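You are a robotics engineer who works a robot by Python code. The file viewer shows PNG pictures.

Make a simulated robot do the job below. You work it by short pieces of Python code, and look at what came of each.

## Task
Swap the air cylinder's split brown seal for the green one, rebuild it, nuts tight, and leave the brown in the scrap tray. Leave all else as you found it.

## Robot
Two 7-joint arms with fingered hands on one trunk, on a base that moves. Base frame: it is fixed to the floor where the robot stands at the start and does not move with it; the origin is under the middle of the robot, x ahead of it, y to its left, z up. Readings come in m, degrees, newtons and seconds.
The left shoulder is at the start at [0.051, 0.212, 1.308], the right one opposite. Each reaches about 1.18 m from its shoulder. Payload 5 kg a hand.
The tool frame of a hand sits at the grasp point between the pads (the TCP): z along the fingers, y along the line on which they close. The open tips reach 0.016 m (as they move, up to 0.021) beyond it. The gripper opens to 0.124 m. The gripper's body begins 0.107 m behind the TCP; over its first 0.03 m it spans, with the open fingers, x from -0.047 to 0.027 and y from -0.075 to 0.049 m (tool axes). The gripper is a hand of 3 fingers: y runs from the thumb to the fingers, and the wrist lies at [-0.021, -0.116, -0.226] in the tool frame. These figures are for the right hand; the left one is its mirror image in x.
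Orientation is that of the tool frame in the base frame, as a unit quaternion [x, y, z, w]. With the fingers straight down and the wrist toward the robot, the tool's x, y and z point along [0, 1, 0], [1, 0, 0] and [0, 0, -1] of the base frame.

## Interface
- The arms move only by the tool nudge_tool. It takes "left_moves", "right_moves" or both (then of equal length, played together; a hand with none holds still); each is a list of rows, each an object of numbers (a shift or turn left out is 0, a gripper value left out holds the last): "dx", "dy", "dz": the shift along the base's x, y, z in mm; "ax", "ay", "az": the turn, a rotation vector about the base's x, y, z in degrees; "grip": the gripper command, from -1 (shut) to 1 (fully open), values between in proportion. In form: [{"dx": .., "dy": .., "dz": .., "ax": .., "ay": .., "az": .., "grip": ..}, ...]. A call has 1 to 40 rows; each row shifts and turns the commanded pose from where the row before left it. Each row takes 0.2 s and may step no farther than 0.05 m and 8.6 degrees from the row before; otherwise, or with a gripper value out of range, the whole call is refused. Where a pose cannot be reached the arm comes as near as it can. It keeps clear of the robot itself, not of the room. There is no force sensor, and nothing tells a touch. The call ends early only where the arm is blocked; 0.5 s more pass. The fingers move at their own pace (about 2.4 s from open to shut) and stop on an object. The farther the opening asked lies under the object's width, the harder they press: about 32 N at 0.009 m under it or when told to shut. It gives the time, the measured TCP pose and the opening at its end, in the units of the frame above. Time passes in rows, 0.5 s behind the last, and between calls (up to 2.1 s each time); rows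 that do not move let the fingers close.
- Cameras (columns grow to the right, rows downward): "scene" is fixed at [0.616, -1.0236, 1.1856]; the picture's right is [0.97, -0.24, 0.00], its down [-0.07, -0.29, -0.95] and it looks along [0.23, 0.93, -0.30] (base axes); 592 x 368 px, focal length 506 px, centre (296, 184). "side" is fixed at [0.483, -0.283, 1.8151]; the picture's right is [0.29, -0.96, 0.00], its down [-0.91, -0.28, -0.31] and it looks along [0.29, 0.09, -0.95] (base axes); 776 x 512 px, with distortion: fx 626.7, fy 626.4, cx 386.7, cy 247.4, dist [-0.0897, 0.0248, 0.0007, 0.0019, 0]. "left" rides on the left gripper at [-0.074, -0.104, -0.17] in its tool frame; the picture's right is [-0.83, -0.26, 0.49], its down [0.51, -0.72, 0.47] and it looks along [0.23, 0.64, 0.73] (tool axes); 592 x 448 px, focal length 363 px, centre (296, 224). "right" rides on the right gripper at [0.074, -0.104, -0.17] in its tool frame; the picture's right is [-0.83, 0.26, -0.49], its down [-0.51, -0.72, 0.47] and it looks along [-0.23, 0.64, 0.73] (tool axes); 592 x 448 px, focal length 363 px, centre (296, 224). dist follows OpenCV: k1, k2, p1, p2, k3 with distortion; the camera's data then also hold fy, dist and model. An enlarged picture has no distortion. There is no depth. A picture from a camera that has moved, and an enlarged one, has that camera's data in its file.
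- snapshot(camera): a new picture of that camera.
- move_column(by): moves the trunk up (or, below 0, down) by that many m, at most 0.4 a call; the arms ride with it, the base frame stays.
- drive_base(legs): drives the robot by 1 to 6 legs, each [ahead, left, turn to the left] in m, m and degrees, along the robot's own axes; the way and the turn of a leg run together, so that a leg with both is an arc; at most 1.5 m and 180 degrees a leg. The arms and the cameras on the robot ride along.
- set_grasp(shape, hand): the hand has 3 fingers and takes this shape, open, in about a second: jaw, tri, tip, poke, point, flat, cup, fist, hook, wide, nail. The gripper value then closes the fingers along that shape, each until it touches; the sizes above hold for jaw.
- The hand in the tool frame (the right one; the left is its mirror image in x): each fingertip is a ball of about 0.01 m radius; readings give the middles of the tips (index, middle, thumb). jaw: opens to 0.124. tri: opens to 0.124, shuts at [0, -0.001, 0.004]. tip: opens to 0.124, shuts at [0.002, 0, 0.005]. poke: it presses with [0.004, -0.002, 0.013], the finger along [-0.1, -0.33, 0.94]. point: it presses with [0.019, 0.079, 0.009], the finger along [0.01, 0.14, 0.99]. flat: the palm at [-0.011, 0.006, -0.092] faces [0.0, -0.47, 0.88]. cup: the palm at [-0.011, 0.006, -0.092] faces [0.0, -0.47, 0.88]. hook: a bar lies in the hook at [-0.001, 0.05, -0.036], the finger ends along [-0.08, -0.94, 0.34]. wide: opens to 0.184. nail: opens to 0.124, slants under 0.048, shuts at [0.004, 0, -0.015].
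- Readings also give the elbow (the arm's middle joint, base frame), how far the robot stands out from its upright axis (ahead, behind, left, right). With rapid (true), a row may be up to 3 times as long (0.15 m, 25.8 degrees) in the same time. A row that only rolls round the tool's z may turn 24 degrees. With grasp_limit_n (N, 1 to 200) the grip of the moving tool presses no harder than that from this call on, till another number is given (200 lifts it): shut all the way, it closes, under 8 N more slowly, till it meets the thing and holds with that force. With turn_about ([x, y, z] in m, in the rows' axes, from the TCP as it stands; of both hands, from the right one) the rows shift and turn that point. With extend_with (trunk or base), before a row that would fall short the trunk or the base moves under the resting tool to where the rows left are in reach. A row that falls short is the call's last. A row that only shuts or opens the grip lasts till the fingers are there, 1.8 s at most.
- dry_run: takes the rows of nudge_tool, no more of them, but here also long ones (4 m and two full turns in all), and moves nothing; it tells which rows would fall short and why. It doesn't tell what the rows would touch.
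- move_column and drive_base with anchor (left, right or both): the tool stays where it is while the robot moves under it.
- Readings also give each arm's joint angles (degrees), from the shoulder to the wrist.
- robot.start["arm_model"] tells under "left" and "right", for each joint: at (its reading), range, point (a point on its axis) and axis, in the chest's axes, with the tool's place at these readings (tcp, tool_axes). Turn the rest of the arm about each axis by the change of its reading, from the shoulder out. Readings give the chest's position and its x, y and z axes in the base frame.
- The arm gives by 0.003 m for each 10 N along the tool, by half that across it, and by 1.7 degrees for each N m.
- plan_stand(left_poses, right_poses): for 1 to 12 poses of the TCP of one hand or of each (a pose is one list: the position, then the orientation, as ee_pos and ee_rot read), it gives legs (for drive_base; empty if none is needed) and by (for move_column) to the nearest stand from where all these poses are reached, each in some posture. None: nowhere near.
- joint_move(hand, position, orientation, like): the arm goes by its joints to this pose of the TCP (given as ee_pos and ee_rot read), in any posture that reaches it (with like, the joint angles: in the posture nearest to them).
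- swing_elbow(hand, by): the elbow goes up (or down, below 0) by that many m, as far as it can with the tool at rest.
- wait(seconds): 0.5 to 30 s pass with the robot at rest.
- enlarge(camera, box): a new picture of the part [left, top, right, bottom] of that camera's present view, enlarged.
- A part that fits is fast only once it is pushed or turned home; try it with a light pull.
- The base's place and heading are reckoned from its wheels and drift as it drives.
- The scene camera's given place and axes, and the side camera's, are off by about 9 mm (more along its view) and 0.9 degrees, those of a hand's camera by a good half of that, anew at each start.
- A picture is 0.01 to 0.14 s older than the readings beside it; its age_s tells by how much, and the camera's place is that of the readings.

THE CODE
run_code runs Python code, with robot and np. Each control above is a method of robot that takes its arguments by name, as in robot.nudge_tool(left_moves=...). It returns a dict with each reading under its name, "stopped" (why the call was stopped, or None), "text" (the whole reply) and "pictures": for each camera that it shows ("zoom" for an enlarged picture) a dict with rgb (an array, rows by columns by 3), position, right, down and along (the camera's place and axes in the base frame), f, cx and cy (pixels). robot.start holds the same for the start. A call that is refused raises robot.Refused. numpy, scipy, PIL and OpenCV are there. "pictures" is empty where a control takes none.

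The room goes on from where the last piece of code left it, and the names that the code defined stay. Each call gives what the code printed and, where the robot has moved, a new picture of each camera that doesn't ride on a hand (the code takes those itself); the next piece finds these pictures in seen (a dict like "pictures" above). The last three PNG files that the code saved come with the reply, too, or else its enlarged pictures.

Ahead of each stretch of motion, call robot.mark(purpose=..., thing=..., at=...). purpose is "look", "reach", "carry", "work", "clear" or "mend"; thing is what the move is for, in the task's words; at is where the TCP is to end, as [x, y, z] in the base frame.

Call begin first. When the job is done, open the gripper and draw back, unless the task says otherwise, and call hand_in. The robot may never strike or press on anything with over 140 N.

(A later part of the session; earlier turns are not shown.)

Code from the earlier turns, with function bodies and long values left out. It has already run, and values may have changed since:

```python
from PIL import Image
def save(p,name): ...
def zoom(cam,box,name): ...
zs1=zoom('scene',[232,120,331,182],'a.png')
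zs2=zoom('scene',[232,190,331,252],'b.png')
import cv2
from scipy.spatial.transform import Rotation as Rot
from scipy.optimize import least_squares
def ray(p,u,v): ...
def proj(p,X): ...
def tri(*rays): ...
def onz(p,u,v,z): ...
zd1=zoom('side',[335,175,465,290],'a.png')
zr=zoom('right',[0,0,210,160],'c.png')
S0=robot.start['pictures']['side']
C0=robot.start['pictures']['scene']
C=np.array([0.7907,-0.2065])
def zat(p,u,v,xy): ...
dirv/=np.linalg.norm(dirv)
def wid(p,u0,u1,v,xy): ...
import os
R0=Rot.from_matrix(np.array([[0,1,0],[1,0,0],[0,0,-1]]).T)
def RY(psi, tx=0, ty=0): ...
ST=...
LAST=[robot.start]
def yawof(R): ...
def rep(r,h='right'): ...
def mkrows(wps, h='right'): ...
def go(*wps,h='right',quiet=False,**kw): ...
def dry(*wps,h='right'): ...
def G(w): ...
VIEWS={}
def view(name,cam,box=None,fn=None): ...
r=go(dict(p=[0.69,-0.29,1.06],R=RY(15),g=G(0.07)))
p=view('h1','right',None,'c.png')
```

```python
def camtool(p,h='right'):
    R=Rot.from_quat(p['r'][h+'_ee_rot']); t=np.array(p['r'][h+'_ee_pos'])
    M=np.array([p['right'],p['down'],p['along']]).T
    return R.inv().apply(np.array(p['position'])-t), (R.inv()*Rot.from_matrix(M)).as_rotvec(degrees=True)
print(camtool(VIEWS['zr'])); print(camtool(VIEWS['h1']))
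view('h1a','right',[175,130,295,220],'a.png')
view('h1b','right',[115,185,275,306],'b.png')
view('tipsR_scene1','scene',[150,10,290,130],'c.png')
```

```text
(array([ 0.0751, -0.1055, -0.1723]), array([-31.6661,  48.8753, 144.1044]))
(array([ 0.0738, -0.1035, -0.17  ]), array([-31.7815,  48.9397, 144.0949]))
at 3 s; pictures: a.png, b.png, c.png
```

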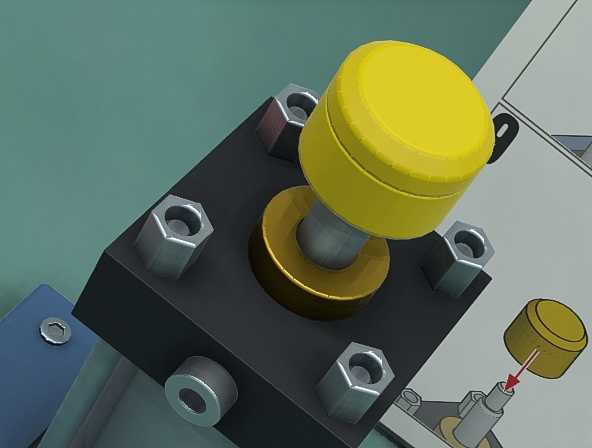

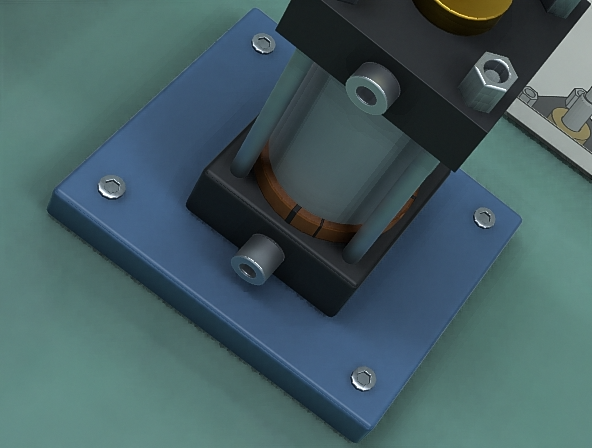

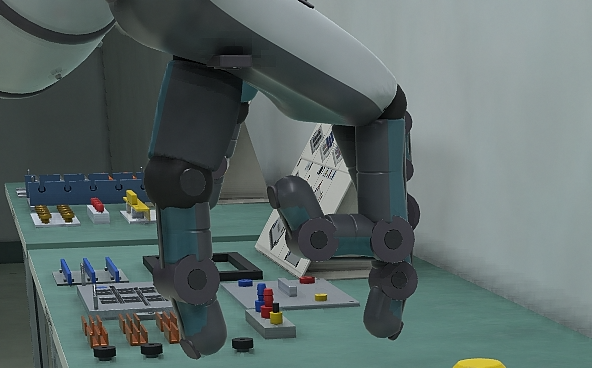

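```python
OBS=[]  # (view, point name, u, v)
def add(vn,**kw):
    for k,(u,v) in kw.items(): OBS.append((vn,k,u,v))
add('zd1',knob=(384,127),nFL=(305.5,220),nFR=(433,245),nBR=(459,128),nBL=(333,101),sFL=(228,373),sFR=(483,427),sBR=(524,236),sBL=(274,185),pL=(355,393),pU=(359,292),hFR=(451,283),hFL=(279,248),hBR=(485,123))
add('zs1',knob=(286,48),nFL=(197,179),nFR=(238,211),nBR=(379,200),nBL=(332,168),hFR=(220,259),hFL=(165,211),hBR=(413,241),pU=(172,271),gFR=(221,333))
add('zs2',sFL=(129,167),sFR=(215,283),sBR=(462,248),pL=(167,185))
add('zr',sFL=(60,244),sFR=(312,376),sBR=(396,272),pL=(190,289),pU=(209,50),nFR=(307,13),gFR=(305,124))
add('h1a',nFL=(182,219.5),nFR=(366.5,367.5),nBR=(469,244),hFL=(105,250),gFL=(72,313),hBL=(273,97),pU=(192,401),sBL=(55,331),knob=(418,106))
add('h1b',sBL=(263,43),sFL=(111,186),sFR=(363,379),sBR=(484,217),pL=(247,268),pU=(366,96),nFR=(495,70),gFR=(457,170))
TIPOBS=[('tipsR_scene0','right',2,58,246),('tipsR_scene0','right',1,476,237),('tipsR_scene1','right',2,204,333),('tipsR_scene1','right',0,384,318)]
M0=dict(cx=.7907,cy=-.2065,yaw=4.8,su=.0372,sv=.047,zs=.8475,a=.0207,zn=.9807,h=.028,zh=.9697,zg=.9477,pl=.036,zpl=.859,pu=.034,zpu=.959,zk=1.021)
SG={'FL':(-1,1),'FR':(-1,-1),'BR':(1,-1),'BL':(1,1)}
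def loc(M,u,v,z):
    c,s=np.cos(np.radians(M['yaw'])),np.sin(np.radians(M['yaw']))
    return np.array([M['cx']+c*u-s*v,M['cy']+s*u+c*v,z])
def mpt(M,n):
    if n=='knob': return loc(M,0,0,M['zk'])
    if n=='pL': return loc(M,-M['pl'],0,M['zpl'])
    if n=='pU': return loc(M,-M['pu'],0,M['zpu'])
    a,b=SG[n[1:]]
    if n[0]=='s': return loc(M,a*M['su'],b*M['sv'],M['zs'])
    if n[0]=='n': return loc(M,a*M['a'],b*M['a'],M['zn'])
    if n[0]=='h': return loc(M,a*M['h'],b*M['h'],M['zh'])
    if n[0]=='g': return loc(M,a*M['h'],b*M['h'],M['zg'])
    if n[0]=='t': return loc(M,a*M['a'],b*M['a'],M['zt'])
CAL={c:np.zeros(6) for c in('side','scene','right','left')}
def corr(p,e=None,dv=None):
    e=CAL[p['cam']] if e is None else e
    Mx=np.array([p['right'],p['down'],p['along']],float).T
    Mx=Rot.from_matrix(Mx).as_matrix()
    q=dict(p); q['position']=np.array(p['position'])+Mx@e[:3]
    Mx=Mx@Rot.from_rotvec(e[3:]).as_matrix()
    if dv is not None:
        q['position']=q['position']+dv[:3]; Mx=Rot.from_rotvec(dv[3:]).as_matrix()@Mx
    q['right'],q['down'],q['along']=Mx.T
    return q
def tipw(r,h,i): return np.array(r[h+'_ee_pos'])+Rot.from_quat(r[h+'_ee_rot']).apply(r[h+'_fingertips'][i])
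def bundle(verbose=True):
    global M,DV
    keys=list(M0); cams=['side','scene','right','left']
    poses=sorted({(VIEWS[o[0]]['cam'],VIEWS[o[0]]['r']['clock']) for o in OBS if VIEWS[o[0]]['cam'] in('left','right')})
    def unpack(x):
        m=dict(zip(keys,x[:len(keys)])); i=len(keys)
        e={c:x[i+6*j:i+6*j+6] for j,c in enumerate(cams)}; i+=24
        dv={c:x[i+6*j:i+6*j+6] for j,c in enumerate(poses)}
        return m,e,dv
    def res(x,pr=False):
        m,e,dv=unpack(x); out=[]; cache={}
        for vn,n,u,v in OBS:
            p=VIEWS[vn]
            if vn not in cache: cache[vn]=corr(p,e[p['cam']],dv.get((p['cam'],p['r']['clock'])))
            d=proj(cache[vn],mpt(m,n))[0]-(u,v); out+=list(d/1.2)
            if pr and np.abs(d).max()>2: print('  ',vn,n,d.round(1))
        for vn,h,i,u,v in TIPOBS:
            p=VIEWS[vn]; q=corr(p,e[p['cam']]); X=tipw(p['r'],h,i); d=(proj(q,X)[0]-(u,v))/q['f']*np.linalg.norm(X-q['position'])
            out+=list(d/0.0008)
            if pr: print('   tip',vn,i,(d*1000).round(1))
        for c in cams:
            s=(0.006,0.009) if c in('side','scene') else (0.0035,0.006)
            out+=list(e[c][:3]/s[0])+list(e[c][3:]/s[1])
        for c in poses: out+=list(dv[c][:3]/0.0008)+list(dv[c][3:]/0.0015)
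        for k in keys: out.append((m[k]-M0[k])/(10 if k=='yaw' else 0.05))
        return np.array(out)
    x0=np.r_[[M0[k] for k in keys],np.zeros(24+6*len(poses))]
    s=least_squares(res,x0,x_scale=np.r_[[1 if k=='yaw' else .001 for k in keys],np.full(24+6*len(poses),.001)],loss='soft_l1',f_scale=2)
    M,e,DV=unpack(s.x); CAL.update(e)
    if verbose:
        res(s.x,True); cov=np.linalg.inv(s.jac.T@s.jac); sd=np.sqrt(np.diag(cov))
        print({k:(round(float(M[k]),4),round(float(sd[i]),4)) for i,k in enumerate(keys)})
        for c in cams: print(c,(e[c][:3]*1000).round(1),np.degrees(e[c][3:]).round(2))
        for c in poses: print(c,(DV[c][:3]*1000).round(1),np.degrees(DV[c][3:]).round(2))
bundle()
```

```text
zs1 knob [-0.6  7. ]
   zr sFR [-0.3 -2. ]
   h1a knob [ 2.5 -1.2]
   h1b gFR [-2.7  1. ]
   tip tipsR_scene0 2 [-0.1 -0. ]
   tip tipsR_scene0 1 [0.9 0.8]
   tip tipsR_scene1 2 [-0.6 -0.5]
   tip tipsR_scene1 0 [-0.3  0.1]
{'cx': (0.7974, 0.001), 'cy': (-0.1992, 0.0031), 'yaw': (5.0482, 0.2123), 'su': (0.0378, 0.0002), 'sv': (0.0478, 0.0002), 'zs': (0.8387, 0.0016), 'a': (0.0209, 0.0001), 'zn': (0.9738, 0.0011), 'h': (0.0285, 0.0001), 'zh': (0.9627, 0.0011), 'zg': (0.9414, 0.0012), 'pl': (0.0385, 0.0003), 'zpl': (0.851, 0.0016), 'pu': (0.0348, 0.0003), 'zpu': (0.9522, 0.0012), 'zk': (1.013, 0.001)}
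side [-0.9 -0.9 -2. ] [ 0.16 -0.31 -0.4 ]
scene [ 1.6  4.6 -0.6] [0.04 0.35 0.06]
right [-3.8  3.8  1.3] [ 0.01  0.13 -0.08]
left [ 0. -0. -0.] [ 0. -0. -0.]
('right', 0.0) [ 0.4 -0.4 -0.3] [-0.04 -0.02 -0.03]
('right', 3.1) [-0.6  0.3  0.1] [0.02 0.02 0.03]
at 3 s; pictures: none, as the robot has not moved
```

```python
r=go(dict(p=[0.7974,-0.2,1.045],R=RY(70),g=G(0.05)))
view('h2','right',None,'a.png')
view('sd2','side',[335,150,465,290],'b.png')
view('sc2','scene',[215,90,345,170],'c.png')
print(camtool(VIEWS['h2']))
```

```text
t=5.1 pos=[ 0.7963 -0.2003  1.0465] err_mm=[-1.1 -0.3  1.5] yaw=70.3 roterr=[ 0.11 -0.02  0.3 ] w=0.046 stopped=None
   tips [[-0.3, 33.9, 5.2], [-13.4, -5.5, -57.4], [0.8, -35.1, 4.2]]
(array([ 0.075 , -0.103 , -0.1698]), array([-31.7271,  48.7899, 144.3826]))
at 5 s; pictures: scene, side, a.png, b.png, c.png
```

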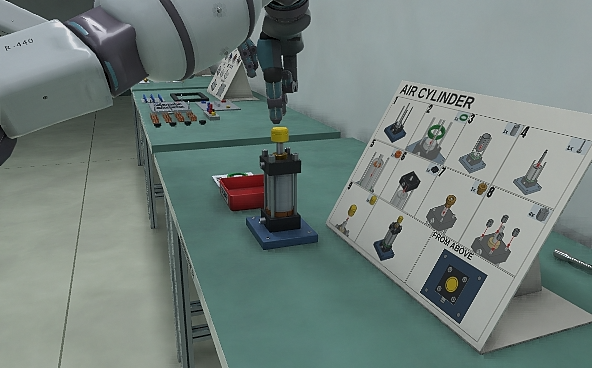

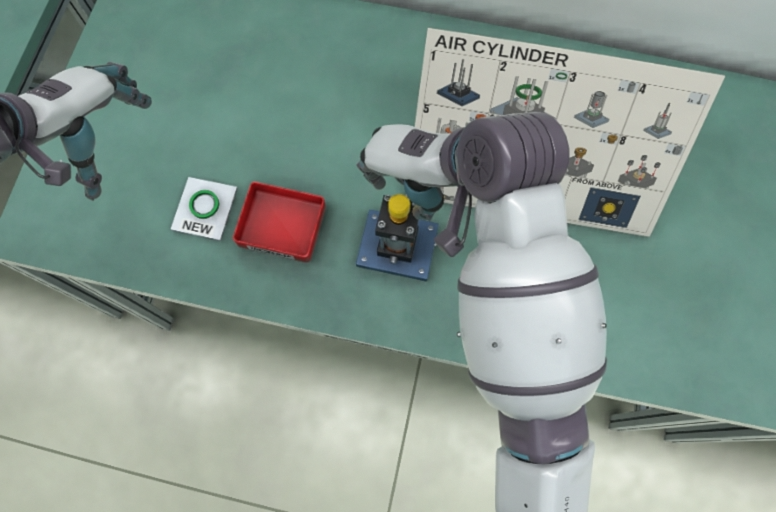

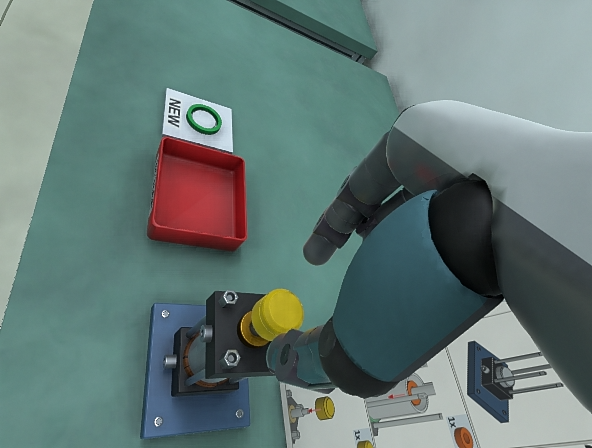

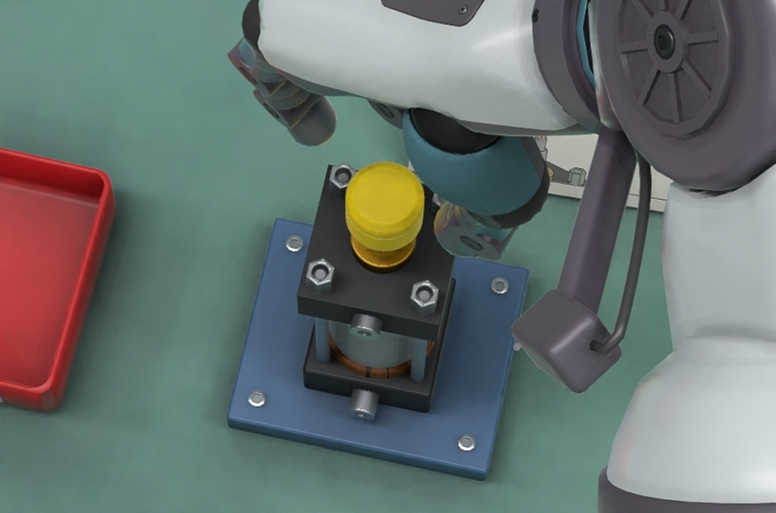

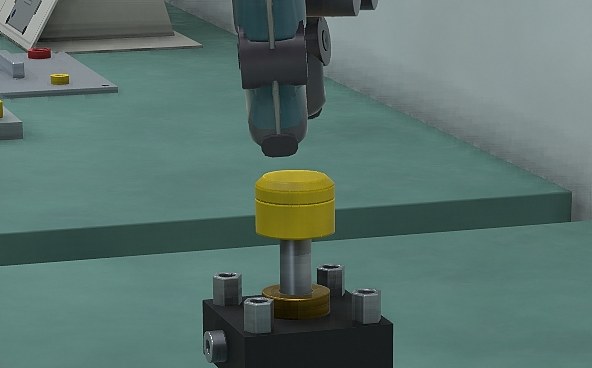

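```python
view('h2a','right',[135,280,295,445],'a.png')
view('h2b','right',[215,220,345,370],'b.png')
view('sd2b','side',[350,160,445,235],'c.png')
for n in ['h2a','h2b']:
    q=corr(VIEWS[n])
    print(n,{k:proj(q,mpt(M,k))[0].round(0).tolist() for k in ['sFL','sFR','sBR','nFL','nFR','pL','pU','hFL','hFR','knob']})
    print([proj(q,tipw(q['r'],'right',i))[0].round(0) for i in (0,2)])
for n in ['sd2b','sc2']:
    q=corr(VIEWS[n]); print(n,[proj(q,tipw(q['r'],'right',i))[0].round(0) for i in (0,2)],proj(q,mpt(M,'knob')))
```

```text
h2a {'sFL': [163.0, 91.0], 'sFR': [145.0, 383.0], 'sBR': [365.0, 361.0], 'nFL': [341.0, 44.0], 'nFR': [346.0, 210.0], 'pL': [161.0, 220.0], 'pU': [263.0, 144.0], 'hFL': [299.0, 29.0], 'hFR': [301.0, 252.0], 'knob': [489.0, 81.0]}
[array([582., -77.]), array([502., 199.])]
h2b {'sFL': [-44.0, 279.0], 'sFR': [-64.0, 601.0], 'sBR': [177.0, 577.0], 'nFL': [152.0, 228.0], 'nFR': [157.0, 410.0], 'pL': [-47.0, 422.0], 'pU': [66.0, 338.0], 'hFL': [105.0, 211.0], 'hFR': [107.0, 456.0], 'knob': [314.0, 268.0]}
[array([417.,  95.]), array([328., 398.])]
sd2b [array([269., 153.]), array([548., 352.])] [[399.9889 297.3947]]
sc2 [array([304.,  91.]), array([277., 119.])] [[294.6792 180.6039]]
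at 5 s; pictures: a.png, b.png, c.png
```

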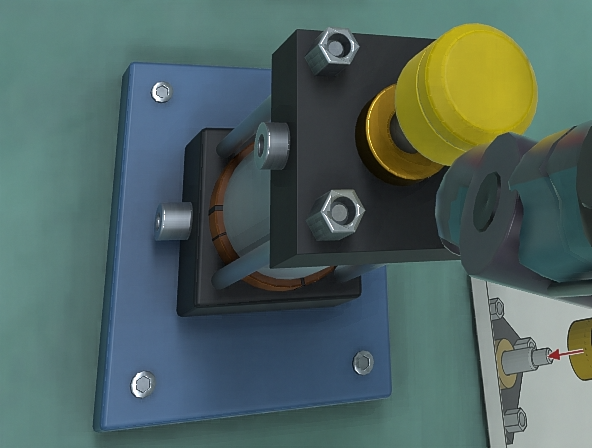

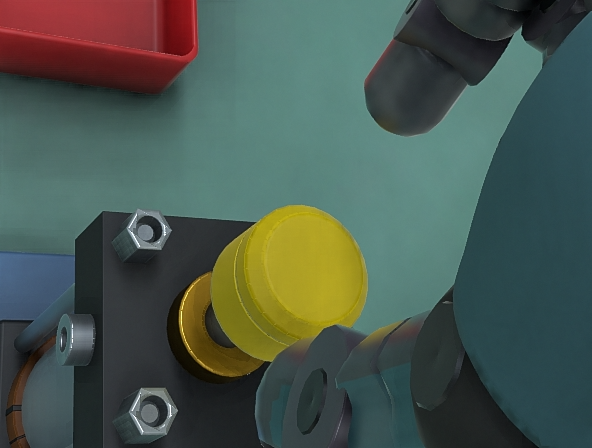

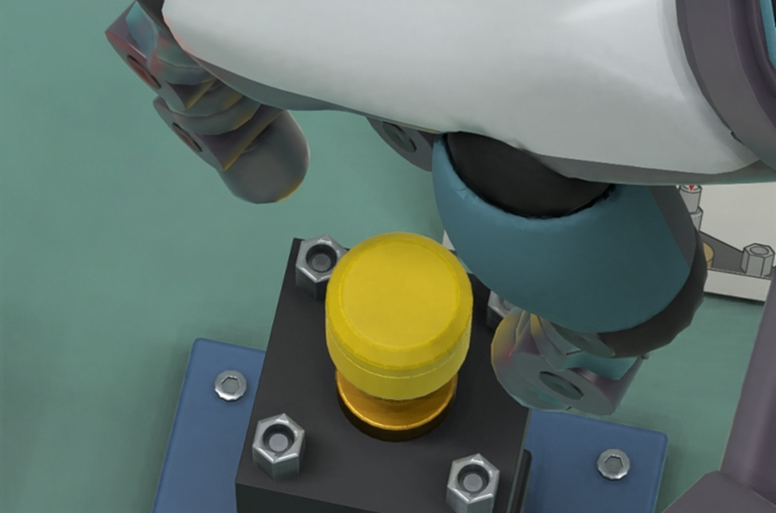

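```python
OBS[:]=[o for o in OBS if not(o[0]=='zs1' and o[1]=='knob')]
add('h2a',sFL=(161,91),sFR=(143,384),sBR=(363,362),nFL=(339,46),nFR=(343,211),pL=(159,221),pU=(261,145),hFL=(297,30),hFR=(297,253))
add('sd2b',nFL=(279,439),nFR=(474,479),sBL=(230,385),sBR=(613,464),nBL=(321,257))
TIPOBS+= [('sd2b','right',0,266,158),('sd2b','right',2,543,355),('sc2','right',2,278,121),('h2b','right',0,408,92)]
bundle()
print(camtool(corr(VIEWS['h2'])))
```

```text
zr sFR [-0.4 -2.2]
   h1b gFR [-2.7  1. ]
   tip tipsR_scene0 2 [ 0.2 -0.1]
   tip tipsR_scene0 1 [0.8 0.8]
   tip tipsR_scene1 2 [-0.7 -0.2]
   tip tipsR_scene1 0 [-0.6  0.5]
   tip sd2b 0 [-0.1 -0.7]
   tip sd2b 2 [ 0.2 -0.3]
   tip sc2 2 [-0.9 -0.1]
   tip h2b 0 [0.6 0.3]
{'cx': (0.7977, 0.0005), 'cy': (-0.1999, 0.0005), 'yaw': (5.052, 0.1677), 'su': (0.0378, 0.0001), 'sv': (0.0478, 0.0002), 'zs': (0.8392, 0.0009), 'a': (0.0209, 0.0001), 'zn': (0.9743, 0.0006), 'h': (0.0285, 0.0001), 'zh': (0.9632, 0.0007), 'zg': (0.9419, 0.0007), 'pl': (0.0385, 0.0003), 'zpl': (0.8514, 0.0009), 'pu': (0.0349, 0.0002), 'zpu': (0.9527, 0.0007), 'zk': (1.013, 0.0007)}
side [ 0.1 -1.9 -2. ] [ 0.11 -0.32 -0.42]
scene [ 1.7  5.3 -2.2] [0.1  0.38 0.04]
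right [-2.4  4.1  1.1] [ 0.01  0.12 -0.09]
left [-0.  0. -0.] [ 0. -0. -0.]
('right', 0.0) [ 0.4 -0.2 -0.3] [-0.03 -0.03 -0.02]
('right', 3.1) [-0.6  0.6 -0.2] [0.04 0.01 0.03]
('right', 5.1) [-0.1 -0.   0.2] [-0.03  0.01  0.01]
(array([ 0.0747, -0.1058, -0.1658]), array([-31.9104,  48.7994, 144.2911]))
at 5 s; pictures: none, as the robot has not moved
```

```python
C=np.array([M['cx'],M['cy']])
def tcp_for(xy,z,psi,off=(0.0002,-0.0006)):
    return np.r_[xy,z]-RY(psi).apply([off[0],off[1],0])
pk=tcp_for(C,1.005,70)
r=go(dict(p=pk,v=20),dict(g=-1),grasp_limit_n=30)
view('k0','scene',[232,100,331,182],'a.png')
robot.mark(purpose='work',thing='yellow knob',at=list(pk+[0,0,0.012]))
r=go(dict(d=[0,0,0.012],v=4))
view('k1','scene',[232,100,331,182],'b.png')
view('k1s','side',[350,160,445,235],'c.png')
```

```text
t=7.7 pos=[ 0.7967 -0.1983  1.0051] err_mm=[-1.4349  1.1522  0.1   ] yaw=69.9 roterr=[ 0.34 -0.06 -0.15] w=0.0187 stopped=None
   tips [[2.0, 19.8, 5.2], [-13.1, -4.4, -64.3], [-2.1, -20.7, 2.3]]
t=8.8 pos=[ 0.7976 -0.1982  1.018 ] err_mm=[-0.5349  1.2522  1.    ] yaw=69.9 roterr=[ 0.34 -0.06 -0.15] w=0.0186 stopped=None
   tips [[2.0, 19.8, 5.2], [-12.4, -4.1, -70.8], [-0.8, -21.8, 2.3]]
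at 9 s; pictures: scene, side, a.png, b.png, c.png
```

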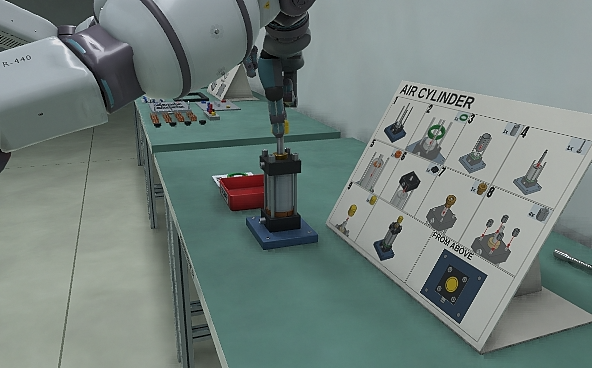

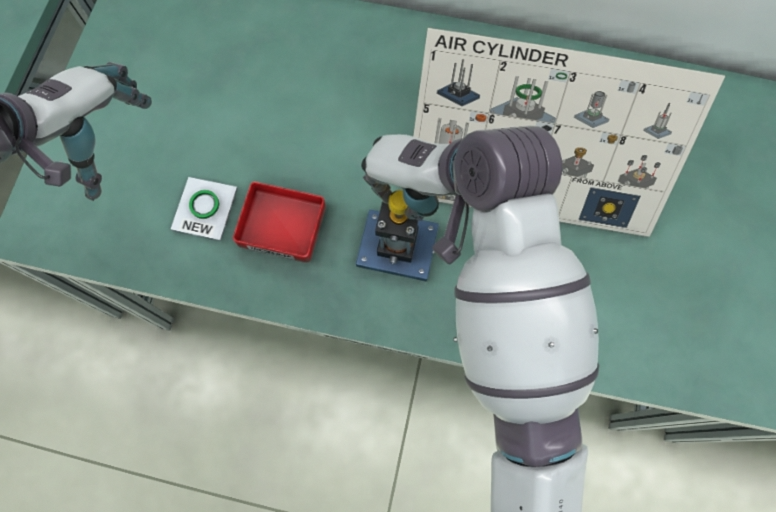

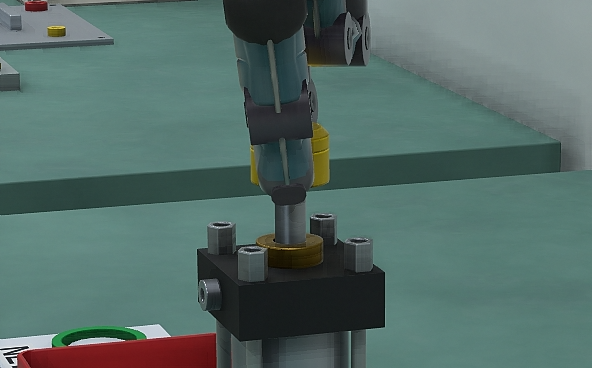

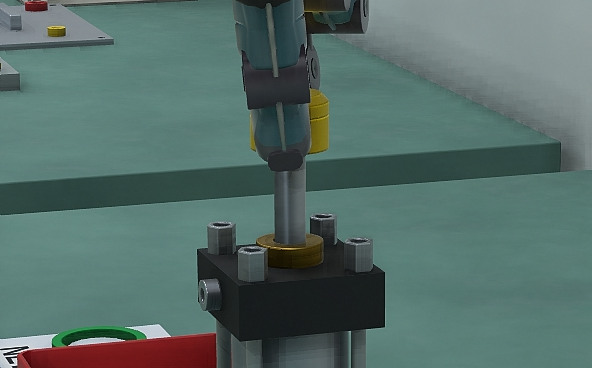

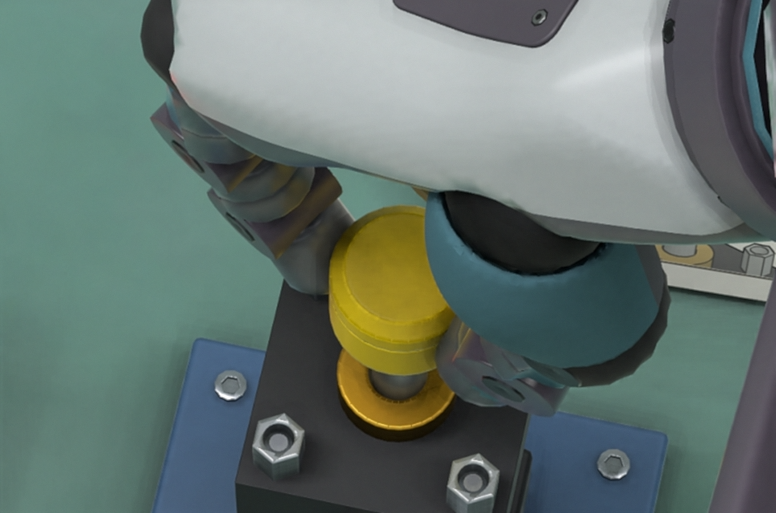

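```python
view('k1h','right',[225,220,385,360],'a.png')
view('k1z','scene',[250,105,312,167],'b.png')
print(LAST[0]['text'])
```

```text
clock: 8.8
left_ee_pos: [0.7429, 0.1869, 1.0751]
left_ee_rot: [0.707, 0.707, 0.0, 0.0]
left_grip_width: 0.1235
left_shape: jaw
left_fingertips: [[-0.0092, 0.0703, 0.0043], [0.0161, 0.0705, 0.0048], [0.0, -0.0711, 0.0022]]
left_joint angles: [74.0, 41.7, -43.0, 111.9, 41.5, -93.4, 46.3]
left_elbow: [0.3672, 0.5113, 1.1077]
right_ee_pos: [0.7976, -0.1982, 1.018]
right_ee_rot: [0.175, 0.985, 0.003, 0.0]
right_grip_width: 0.0186
right_shape: tip
right_fingertips: [[0.002, 0.0198, 0.0052], [-0.0124, -0.0041, -0.0708], [-0.0008, -0.0218, 0.0023]]
right_joint angles: [73.7, 35.3, -35.6, 83.1, 79.3, -85.0, -40.0]
right_elbow: [0.3925, -0.4727, 1.0917]
right joints allow a turn about the tool's z of: [120.0, -130.0]
trunk travel left (down, up): [-0.495, 0.068]
robot x, y, heading: [-0.0011, -0.0, -0.1]
stands out: [0.845, 0.26, 0.607, 0.566]
chest position: [0.0336, -0.0004, 1.3131]
chest axes: [[0.9376, 0.0, -0.3476], [0.0, 1.0, 0.0], [0.3476, 0.0, 0.9376]]
at 9 s; pictures: a.png, b.png
```

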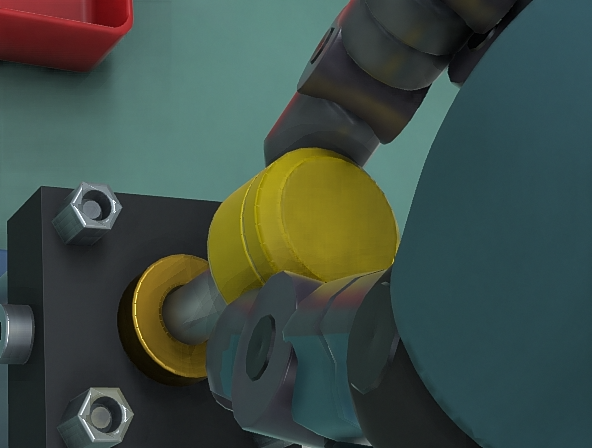

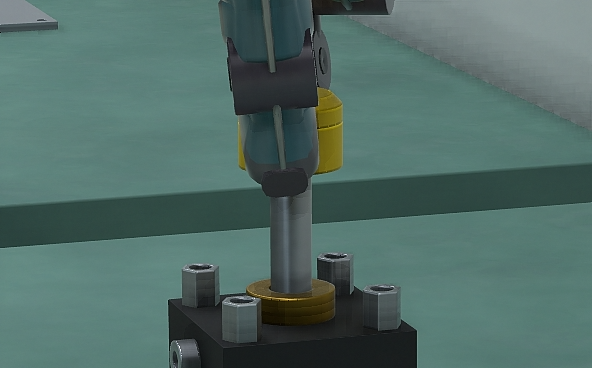

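```python
robot.mark(purpose='work',thing='yellow knob',at=list(pk+[0,0,0.04]))
r=go(dict(d=[0,0,0.028],v=5))
view('k2','scene',[232,85,331,175],'a.png')
view('k2h','right',[205,220,385,380],'b.png')
```

```text
t=10.6 pos=[ 0.798  -0.1983  1.0451] err_mm=[-0.1349  1.1522  0.1   ] yaw=69.9 roterr=[ 0.23 -0.04 -0.15] w=0.0186 stopped=None
   tips [[2.0, 19.8, 5.2], [-12.6, -3.4, -70.9], [1.3, -20.7, 4.3]]
at 11 s; pictures: scene, side, a.png, b.png
```

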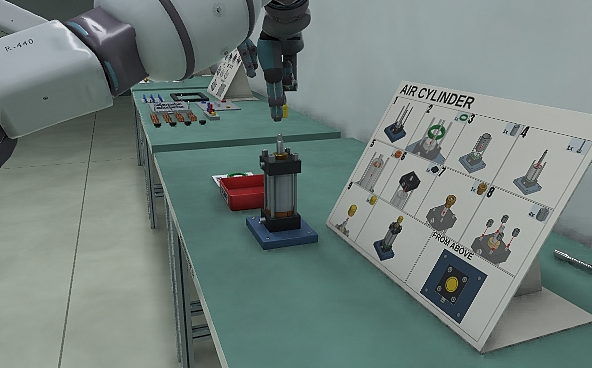

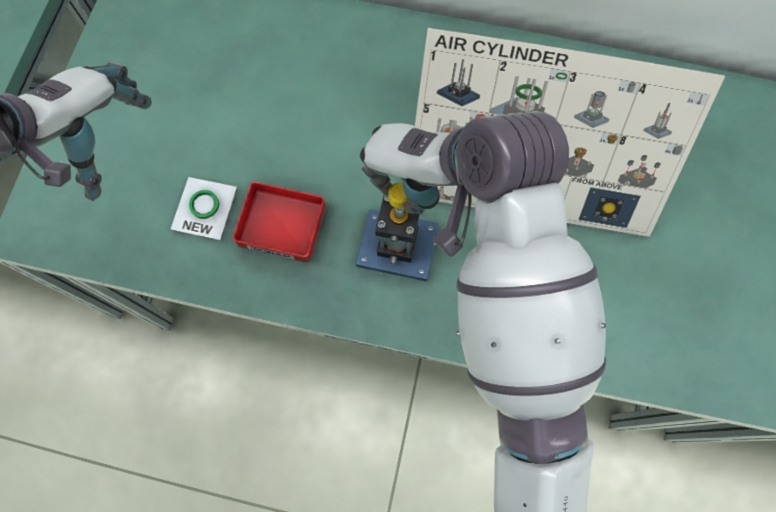

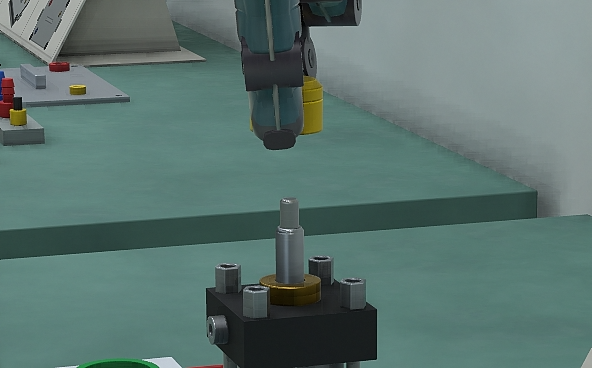

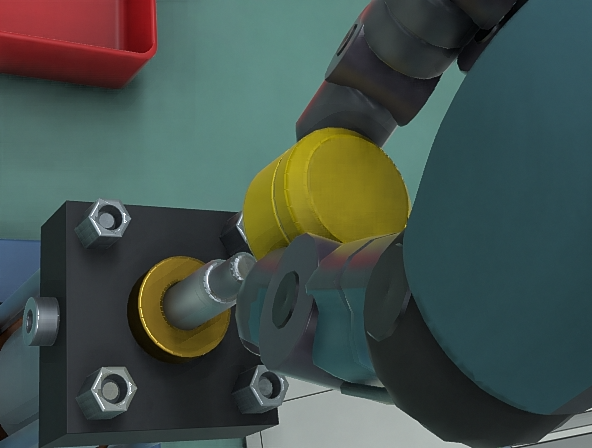

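```python
cz=lambda n: corr(VIEWS[n])
print('table',tri(ray(cz('zd1'),505,473),ray(cz('zs2'),187,355),ray(cz('zr'),320,430),ray(cz('h1b'),357,441)))
print('knob bottom',zat(cz('k2'),322,129,C), 'rod tip',zat(cz('k2'),289,198,C),'shoulder',zat(cz('k2'),289,229,C))
print('tip dia',wid(cz('k2'),280,299,212,C),'rod',wid(cz('k2'),276,303,250,C))
ZT=0.8245
PARK=dict(knob=np.array([0.70,-0.32]))
pp=tcp_for(PARK['knob'],ZT+0.0155,70)
robot.mark(purpose='carry',thing='yellow knob',at=list(pp))
r=go(dict(p=[0.745,-0.265,1.03],v=40),dict(p=pp+[0.005,0.005,0.09],v=45),dict(p=pp+[0,0,0.015],v=35),dict(p=pp+[0,0,0.002],v=7))
view('k3','scene',[150,215,300,305],'a.png')
view('k3h','right',[205,220,385,380],'b.png')
```

```text
table (array([ 0.7542, -0.2631,  0.8236]), [0.2, 0.5, 1.1, 1.6])
knob bottom [ 0.8113 -0.2031  1.0353] rod tip [ 0.7978 -0.2     1.0065] shoulder [ 0.7977 -0.1999  0.9933]
tip dia 0.007919628169185282 rod 0.01131712994218267
t=13.2 pos=[ 0.6981 -0.3195  0.8417] err_mm=[-2.2932  0.0046 -0.3   ] yaw=70.1 roterr=[0.04 0.23 0.08] w=0.0186 stopped=None
   tips [[2.0, 19.8, 5.2], [-12.6, -3.4, -70.9], [0.5, -20.3, 2.7]]
at 13 s; pictures: scene, side, a.png, b.png
```

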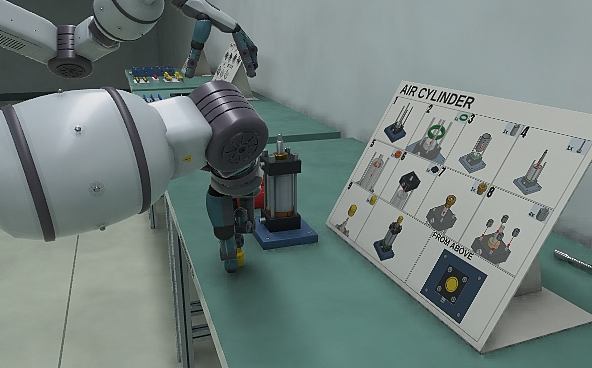

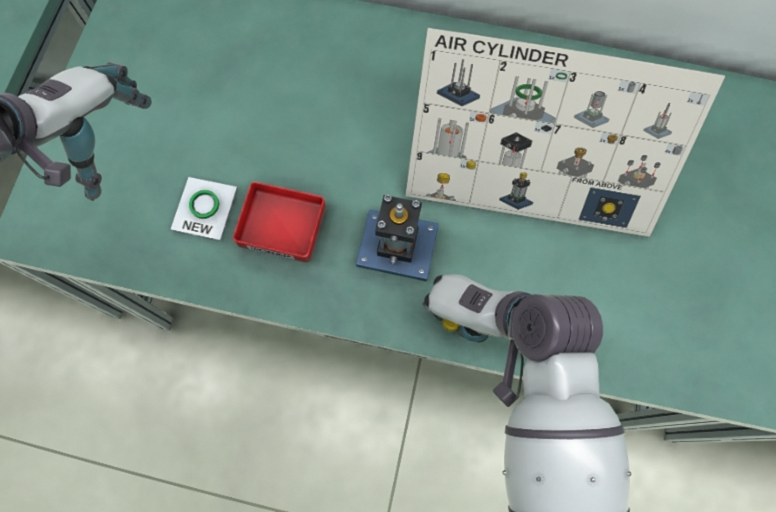

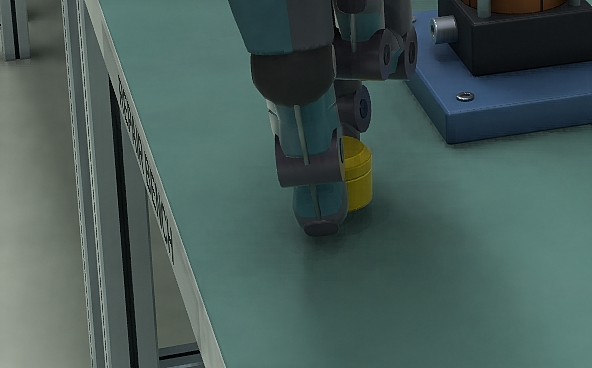

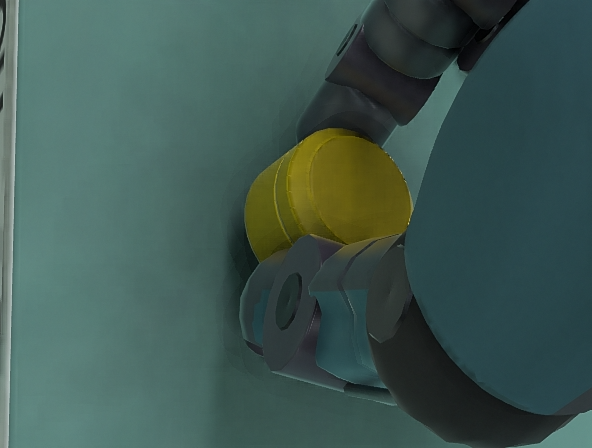

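```python
r=go(dict(d=[0,0,-0.0025]),dict(g=G(0.042)))
robot.mark(purpose='clear',thing='yellow knob',at=[0.71,-0.30,0.97])
r=go(dict(d=[0,0,0.04],v=20),dict(p=[0.71,-0.30,0.97],R=RY(58),v=35))
view('k4','side',[400,280,500,360],'a.png')
NUT={k:mpt(M,'n'+k) for k in SG}; print(NUT)
robot.mark(purpose='reach',thing='front-left nut',at=list(NUT['FL']))
r=robot.set_grasp(shape='nail',hand='right'); ST['right']['g']=1; rep(r)
r=go(dict(p=[0.74,-0.235,1.03],R=RY(45),g=G(0.022),n=4),dict(p=[NUT['FL'][0],NUT['FL'][1],1.02],R=RY(30),n=4))
view('n0','scene',[215,80,335,180],'b.png')
view('n0h','right',[205,200,385,380],'c.png')
```

```text
t=14.8 pos=[ 0.6989 -0.3196  0.8405] err_mm=[-1.4932 -0.0954  1.    ] yaw=70.1 roterr=[0.02 0.11 0.08] w=0.04 stopped=None
   tips [[1.1, 31.4, 4.5], [-13.2, -3.5, -60.2], [-0.8, -31.6, 4.1]]
t=16.3 pos=[ 0.7088 -0.3015  0.9732] err_mm=[-1.2 -1.5  3.2] yaw=58.0 roterr=[ 0.02 -0.36 -0.05] w=0.0399 stopped=None
   tips [[1.1, 31.4, 4.5], [-12.9, -5.2, -56.7], [-0.8, -31.6, 4.1]]
{'FL': array([ 0.775 , -0.1809,  0.9743]), 'FR': array([ 0.7787, -0.2226,  0.9743]), 'BR': array([ 0.8204, -0.219 ,  0.9743]), 'BL': array([ 0.8167, -0.1773,  0.9743])}
t=17.2 pos=[ 0.7089 -0.3017  0.9732] err_mm=[-1.1 -1.7  3.2] yaw=58.1 roterr=[ 0.19 -0.17  0.06] w=0.1183 stopped=None
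   tips [[0.2, 69.9, 2.9], [-12.9, -5.2, -56.7], [0.1, -72.1, 2.7]]
t=19.3 pos=[ 0.7751 -0.1807  1.0224] err_mm=[0.0507 0.2414 2.4   ] yaw=29.8 roterr=[ 0.    0.   -0.16] w=0.0269 stopped=None
   tips [[4.6, 21.8, -14.5], [-12.9, -5.2, -56.7], [3.2, -26.5, -17.2]]
at 19 s; pictures: scene, side, a.png, b.png, c.png
```

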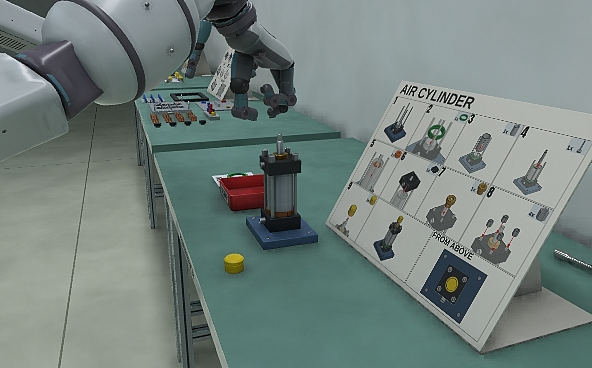

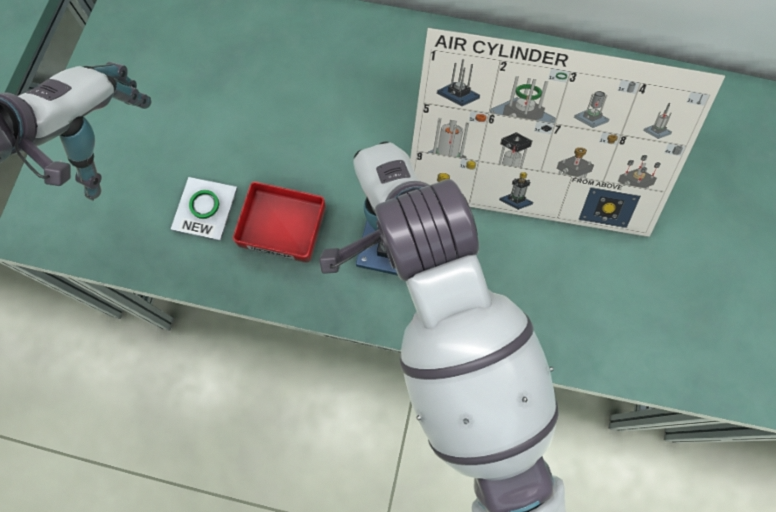

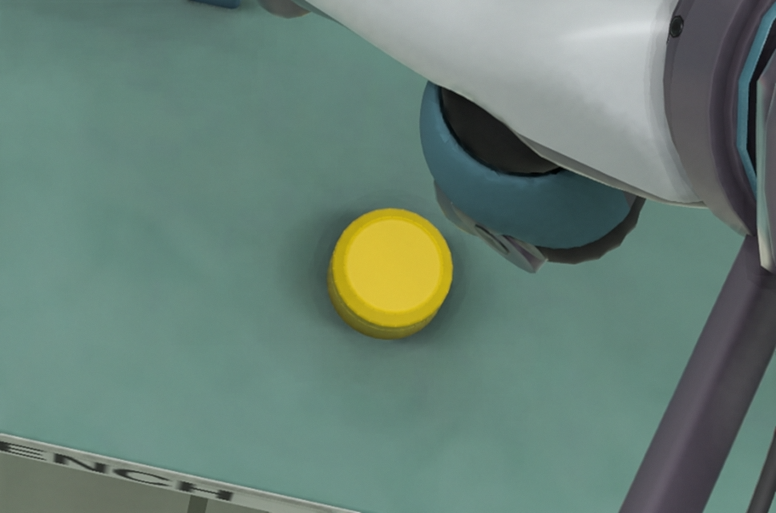

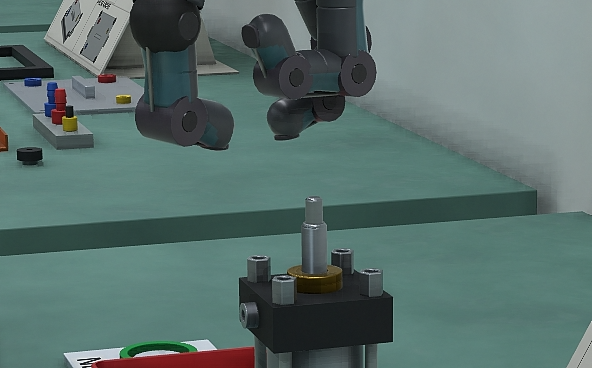

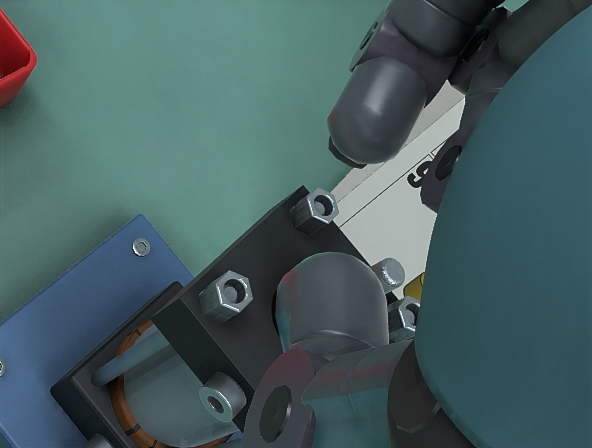

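```python
def circ(c,r,n=48,z=None):
    t=np.linspace(0,2*np.pi,n); return np.stack([c[0]+r*np.cos(t),c[1]+r*np.sin(t),np.full(n,c[2] if z is None else z)],1)
def overlay(vn,fn,curves=(),tips=True,h='right',sc=1,pts=()):
    q=corr(VIEWS[vn]); im=np.ascontiguousarray(q['rgb']).astype('uint8').copy()
    if sc!=1: im=cv2.resize(im,None,fx=sc,fy=sc,interpolation=cv2.INTER_CUBIC)
    S=16
    for cu in curves:
        cv2.polylines(im,[np.round((proj(q,cu)*sc+(sc-1)/2)*S).astype(np.int32)],False,(255,0,255),1,cv2.LINE_AA,4)
    for X in pts:
        cv2.circle(im,tuple(np.round((proj(q,X)[0]*sc+(sc-1)/2)*S).astype(int).tolist()),2*S,(255,0,0),-1,cv2.LINE_AA,4)
    if tips:
        for i in (0,2):
            X=tipw(q['r'],h,i); c=proj(q,X)[0]*sc; rr=0.01*q['f']/((X-q['position'])@q['along'])*sc
            cv2.circle(im,tuple(np.round(c*S).astype(int).tolist()),int(rr*S),(0,255,255),1,cv2.LINE_AA,4)
    Image.fromarray(im).save(fn)
overlay('k1s','a.png',[circ([*C,1.025-0.003],0.015),circ([*C,1.004],0.015)])
view('n0z','scene',[235,80,305,130])
overlay('n0z','b.png')
overlay('n0h','c.png',[circ(NUT[k],0.005) for k in NUT])
```

```text
at 19 s; pictures: a.png, b.png, c.png
```

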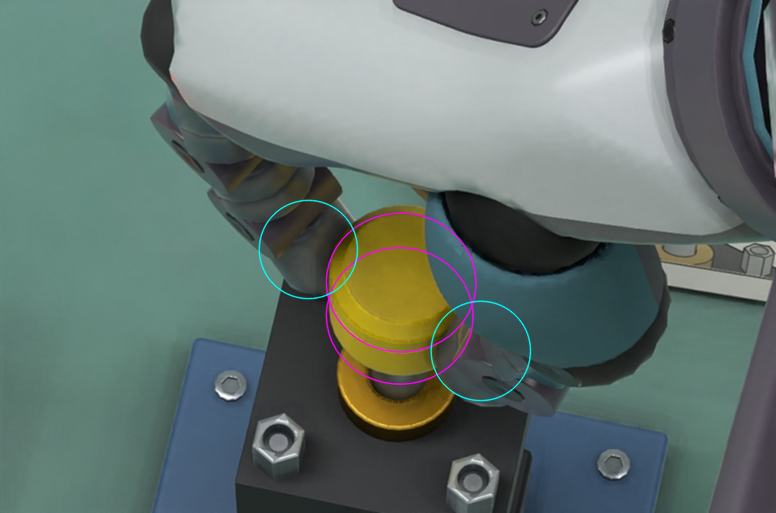

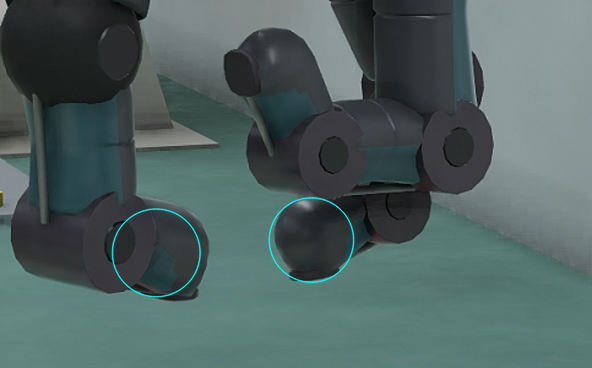

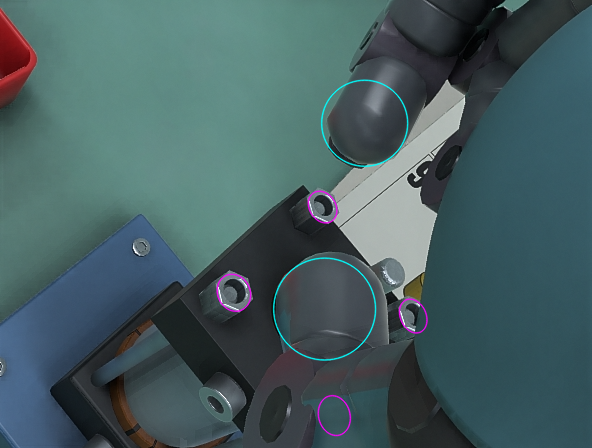

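```python
import time
def hexang(vn,verts,z):
    q=cz(vn); P=np.array([onz(q,u,v,z)[:2] for u,v in verts]); c=P.mean(0); d=P-c
    a=np.angle(np.mean(np.exp(6j*np.arctan2(d[:,1],d[:,0]))))/6
    return c,(np.degrees(a)+30)%60,np.linalg.norm(d,axis=1).mean()
print('FL',hexang('h1a',[(167,195),(195,200),(213,229),(199,243),(168,238),(151,213)],M['zn']))
print('FR',hexang('h1a',[(352,342),(381,347),(394,373),(383,391),(353,390),(337,362)],M['zn']))
print('BR',hexang('h1a',[(457,221),(481,227),(494,252),(482,266),(457,261),(444,236)],M['zn']))
r=robot.set_grasp(shape='tip',hand='right'); ST['right']['g']=1; rep(r)
r=go(dict(p=tcp_for(NUT['FL'][:2],0.995,15),R=RY(15),g=G(0.02),n=9))
view('n1','scene',[235,110,315,180]); overlay('n1','a.png',[circ(NUT[k],0.005) for k in NUT])
view('n1h','right',[235,235,365,365]); overlay('n1h','b.png',[circ(NUT[k],0.005) for k in NUT])
```

```text
FL (array([ 0.776 , -0.1817]), np.float64(41.53714337808641), np.float64(0.005553449872327371))
FR (array([ 0.78  , -0.2236]), np.float64(40.52696909390688), np.float64(0.005735665060883237))
BR (array([ 0.8214, -0.2198]), np.float64(36.351918728740564), np.float64(0.005579382139888221))
t=20.2 pos=[ 0.7749 -0.1805  1.0229] err_mm=[-0.1493  0.4414  2.9   ] yaw=30.0 roterr=[-0.02 -0.26 -0.  ] w=0.11 stopped=None
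   tips [[-0.9, 69.8, 2.4], [-12.9, -5.2, -56.7], [0.8, -69.0, 3.4]]
t=22.6 pos=[ 0.7751 -0.1811  0.9966] err_mm=[-0.5806 -0.1207  1.6   ] yaw=15.1 roterr=[0.23 0.11 0.11] w=0.0223 stopped=None
   tips [[2.0, 18.9, 5.0], [-13.6, -4.3, -57.0], [0.5, -21.5, 3.0]]
at 23 s; pictures: scene, side, a.png, b.png
```

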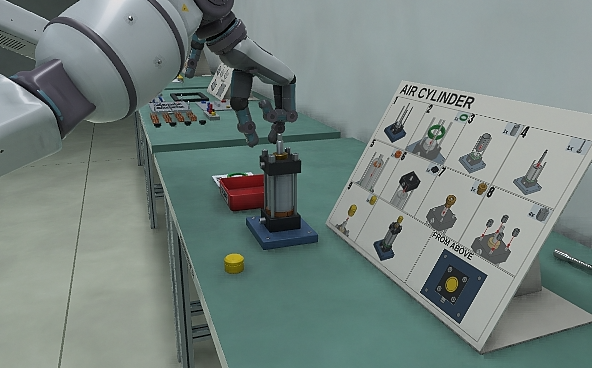

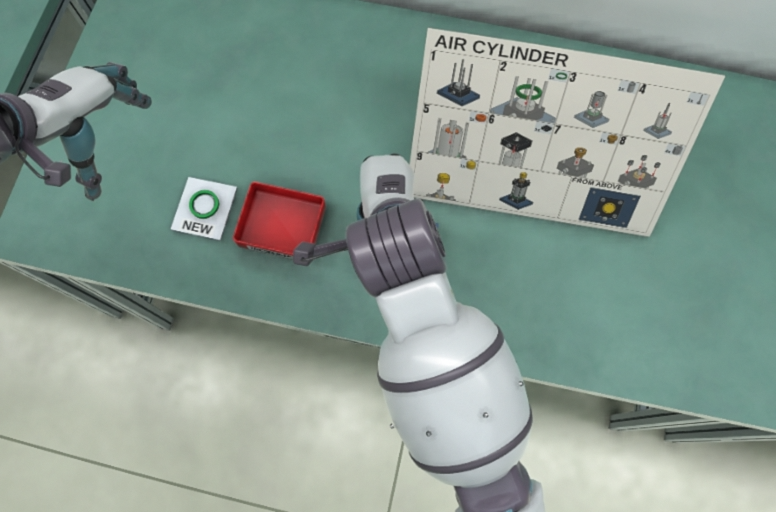

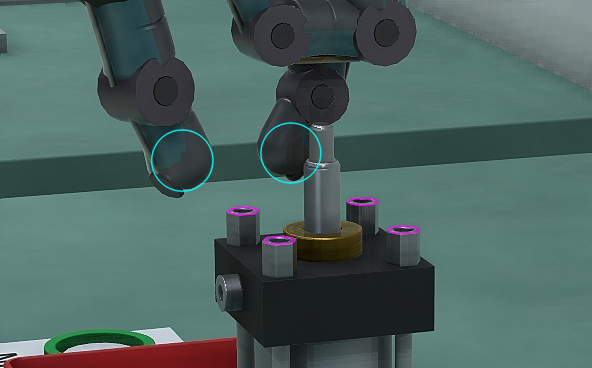

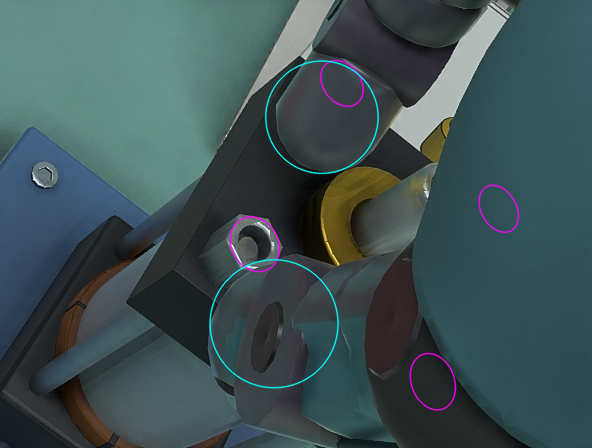

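```python
OFF=(0.0005,-0.0005)
def nutpose(xy,z,psi): return dict(p=tcp_for(xy,z,psi,OFF),R=RY(psi))
r=go(dict(**nutpose(NUT['FL'][:2],0.978,41.5),n=4))
r=go(dict(g=-1),grasp_limit_n=15)
view('n2','scene',[235,110,315,180]); overlay('n2','a.png',[circ(NUT[k],0.005) for k in NUT])
view('n2h','right',[255,245,355,345]); overlay('n2h','b.png',[circ(NUT[k],0.005) for k in NUT])
```

```text
t=23.8 pos=[ 0.7759 -0.1812  0.9795] err_mm=[ 0.1449 -0.2154  1.5   ] yaw=41.5 roterr=[ 0.37 -0.29 -0.02] w=0.0186 stopped=None
   tips [[2.3, 19.4, 5.4], [-13.6, -4.3, -57.0], [0.1, -20.3, 3.6]]
t=24.9 pos=[ 0.7749 -0.1812  0.9815] err_mm=[-0.8551 -0.2154  3.5   ] yaw=41.5 roterr=[ 0.42 -0.19 -0.02] w=0.005 stopped=None
   tips [[3.0, 10.3, 4.3], [-12.3, -4.4, -59.9], [0.9, -12.3, 2.6]]
at 25 s; pictures: scene, side, a.png, b.png
```

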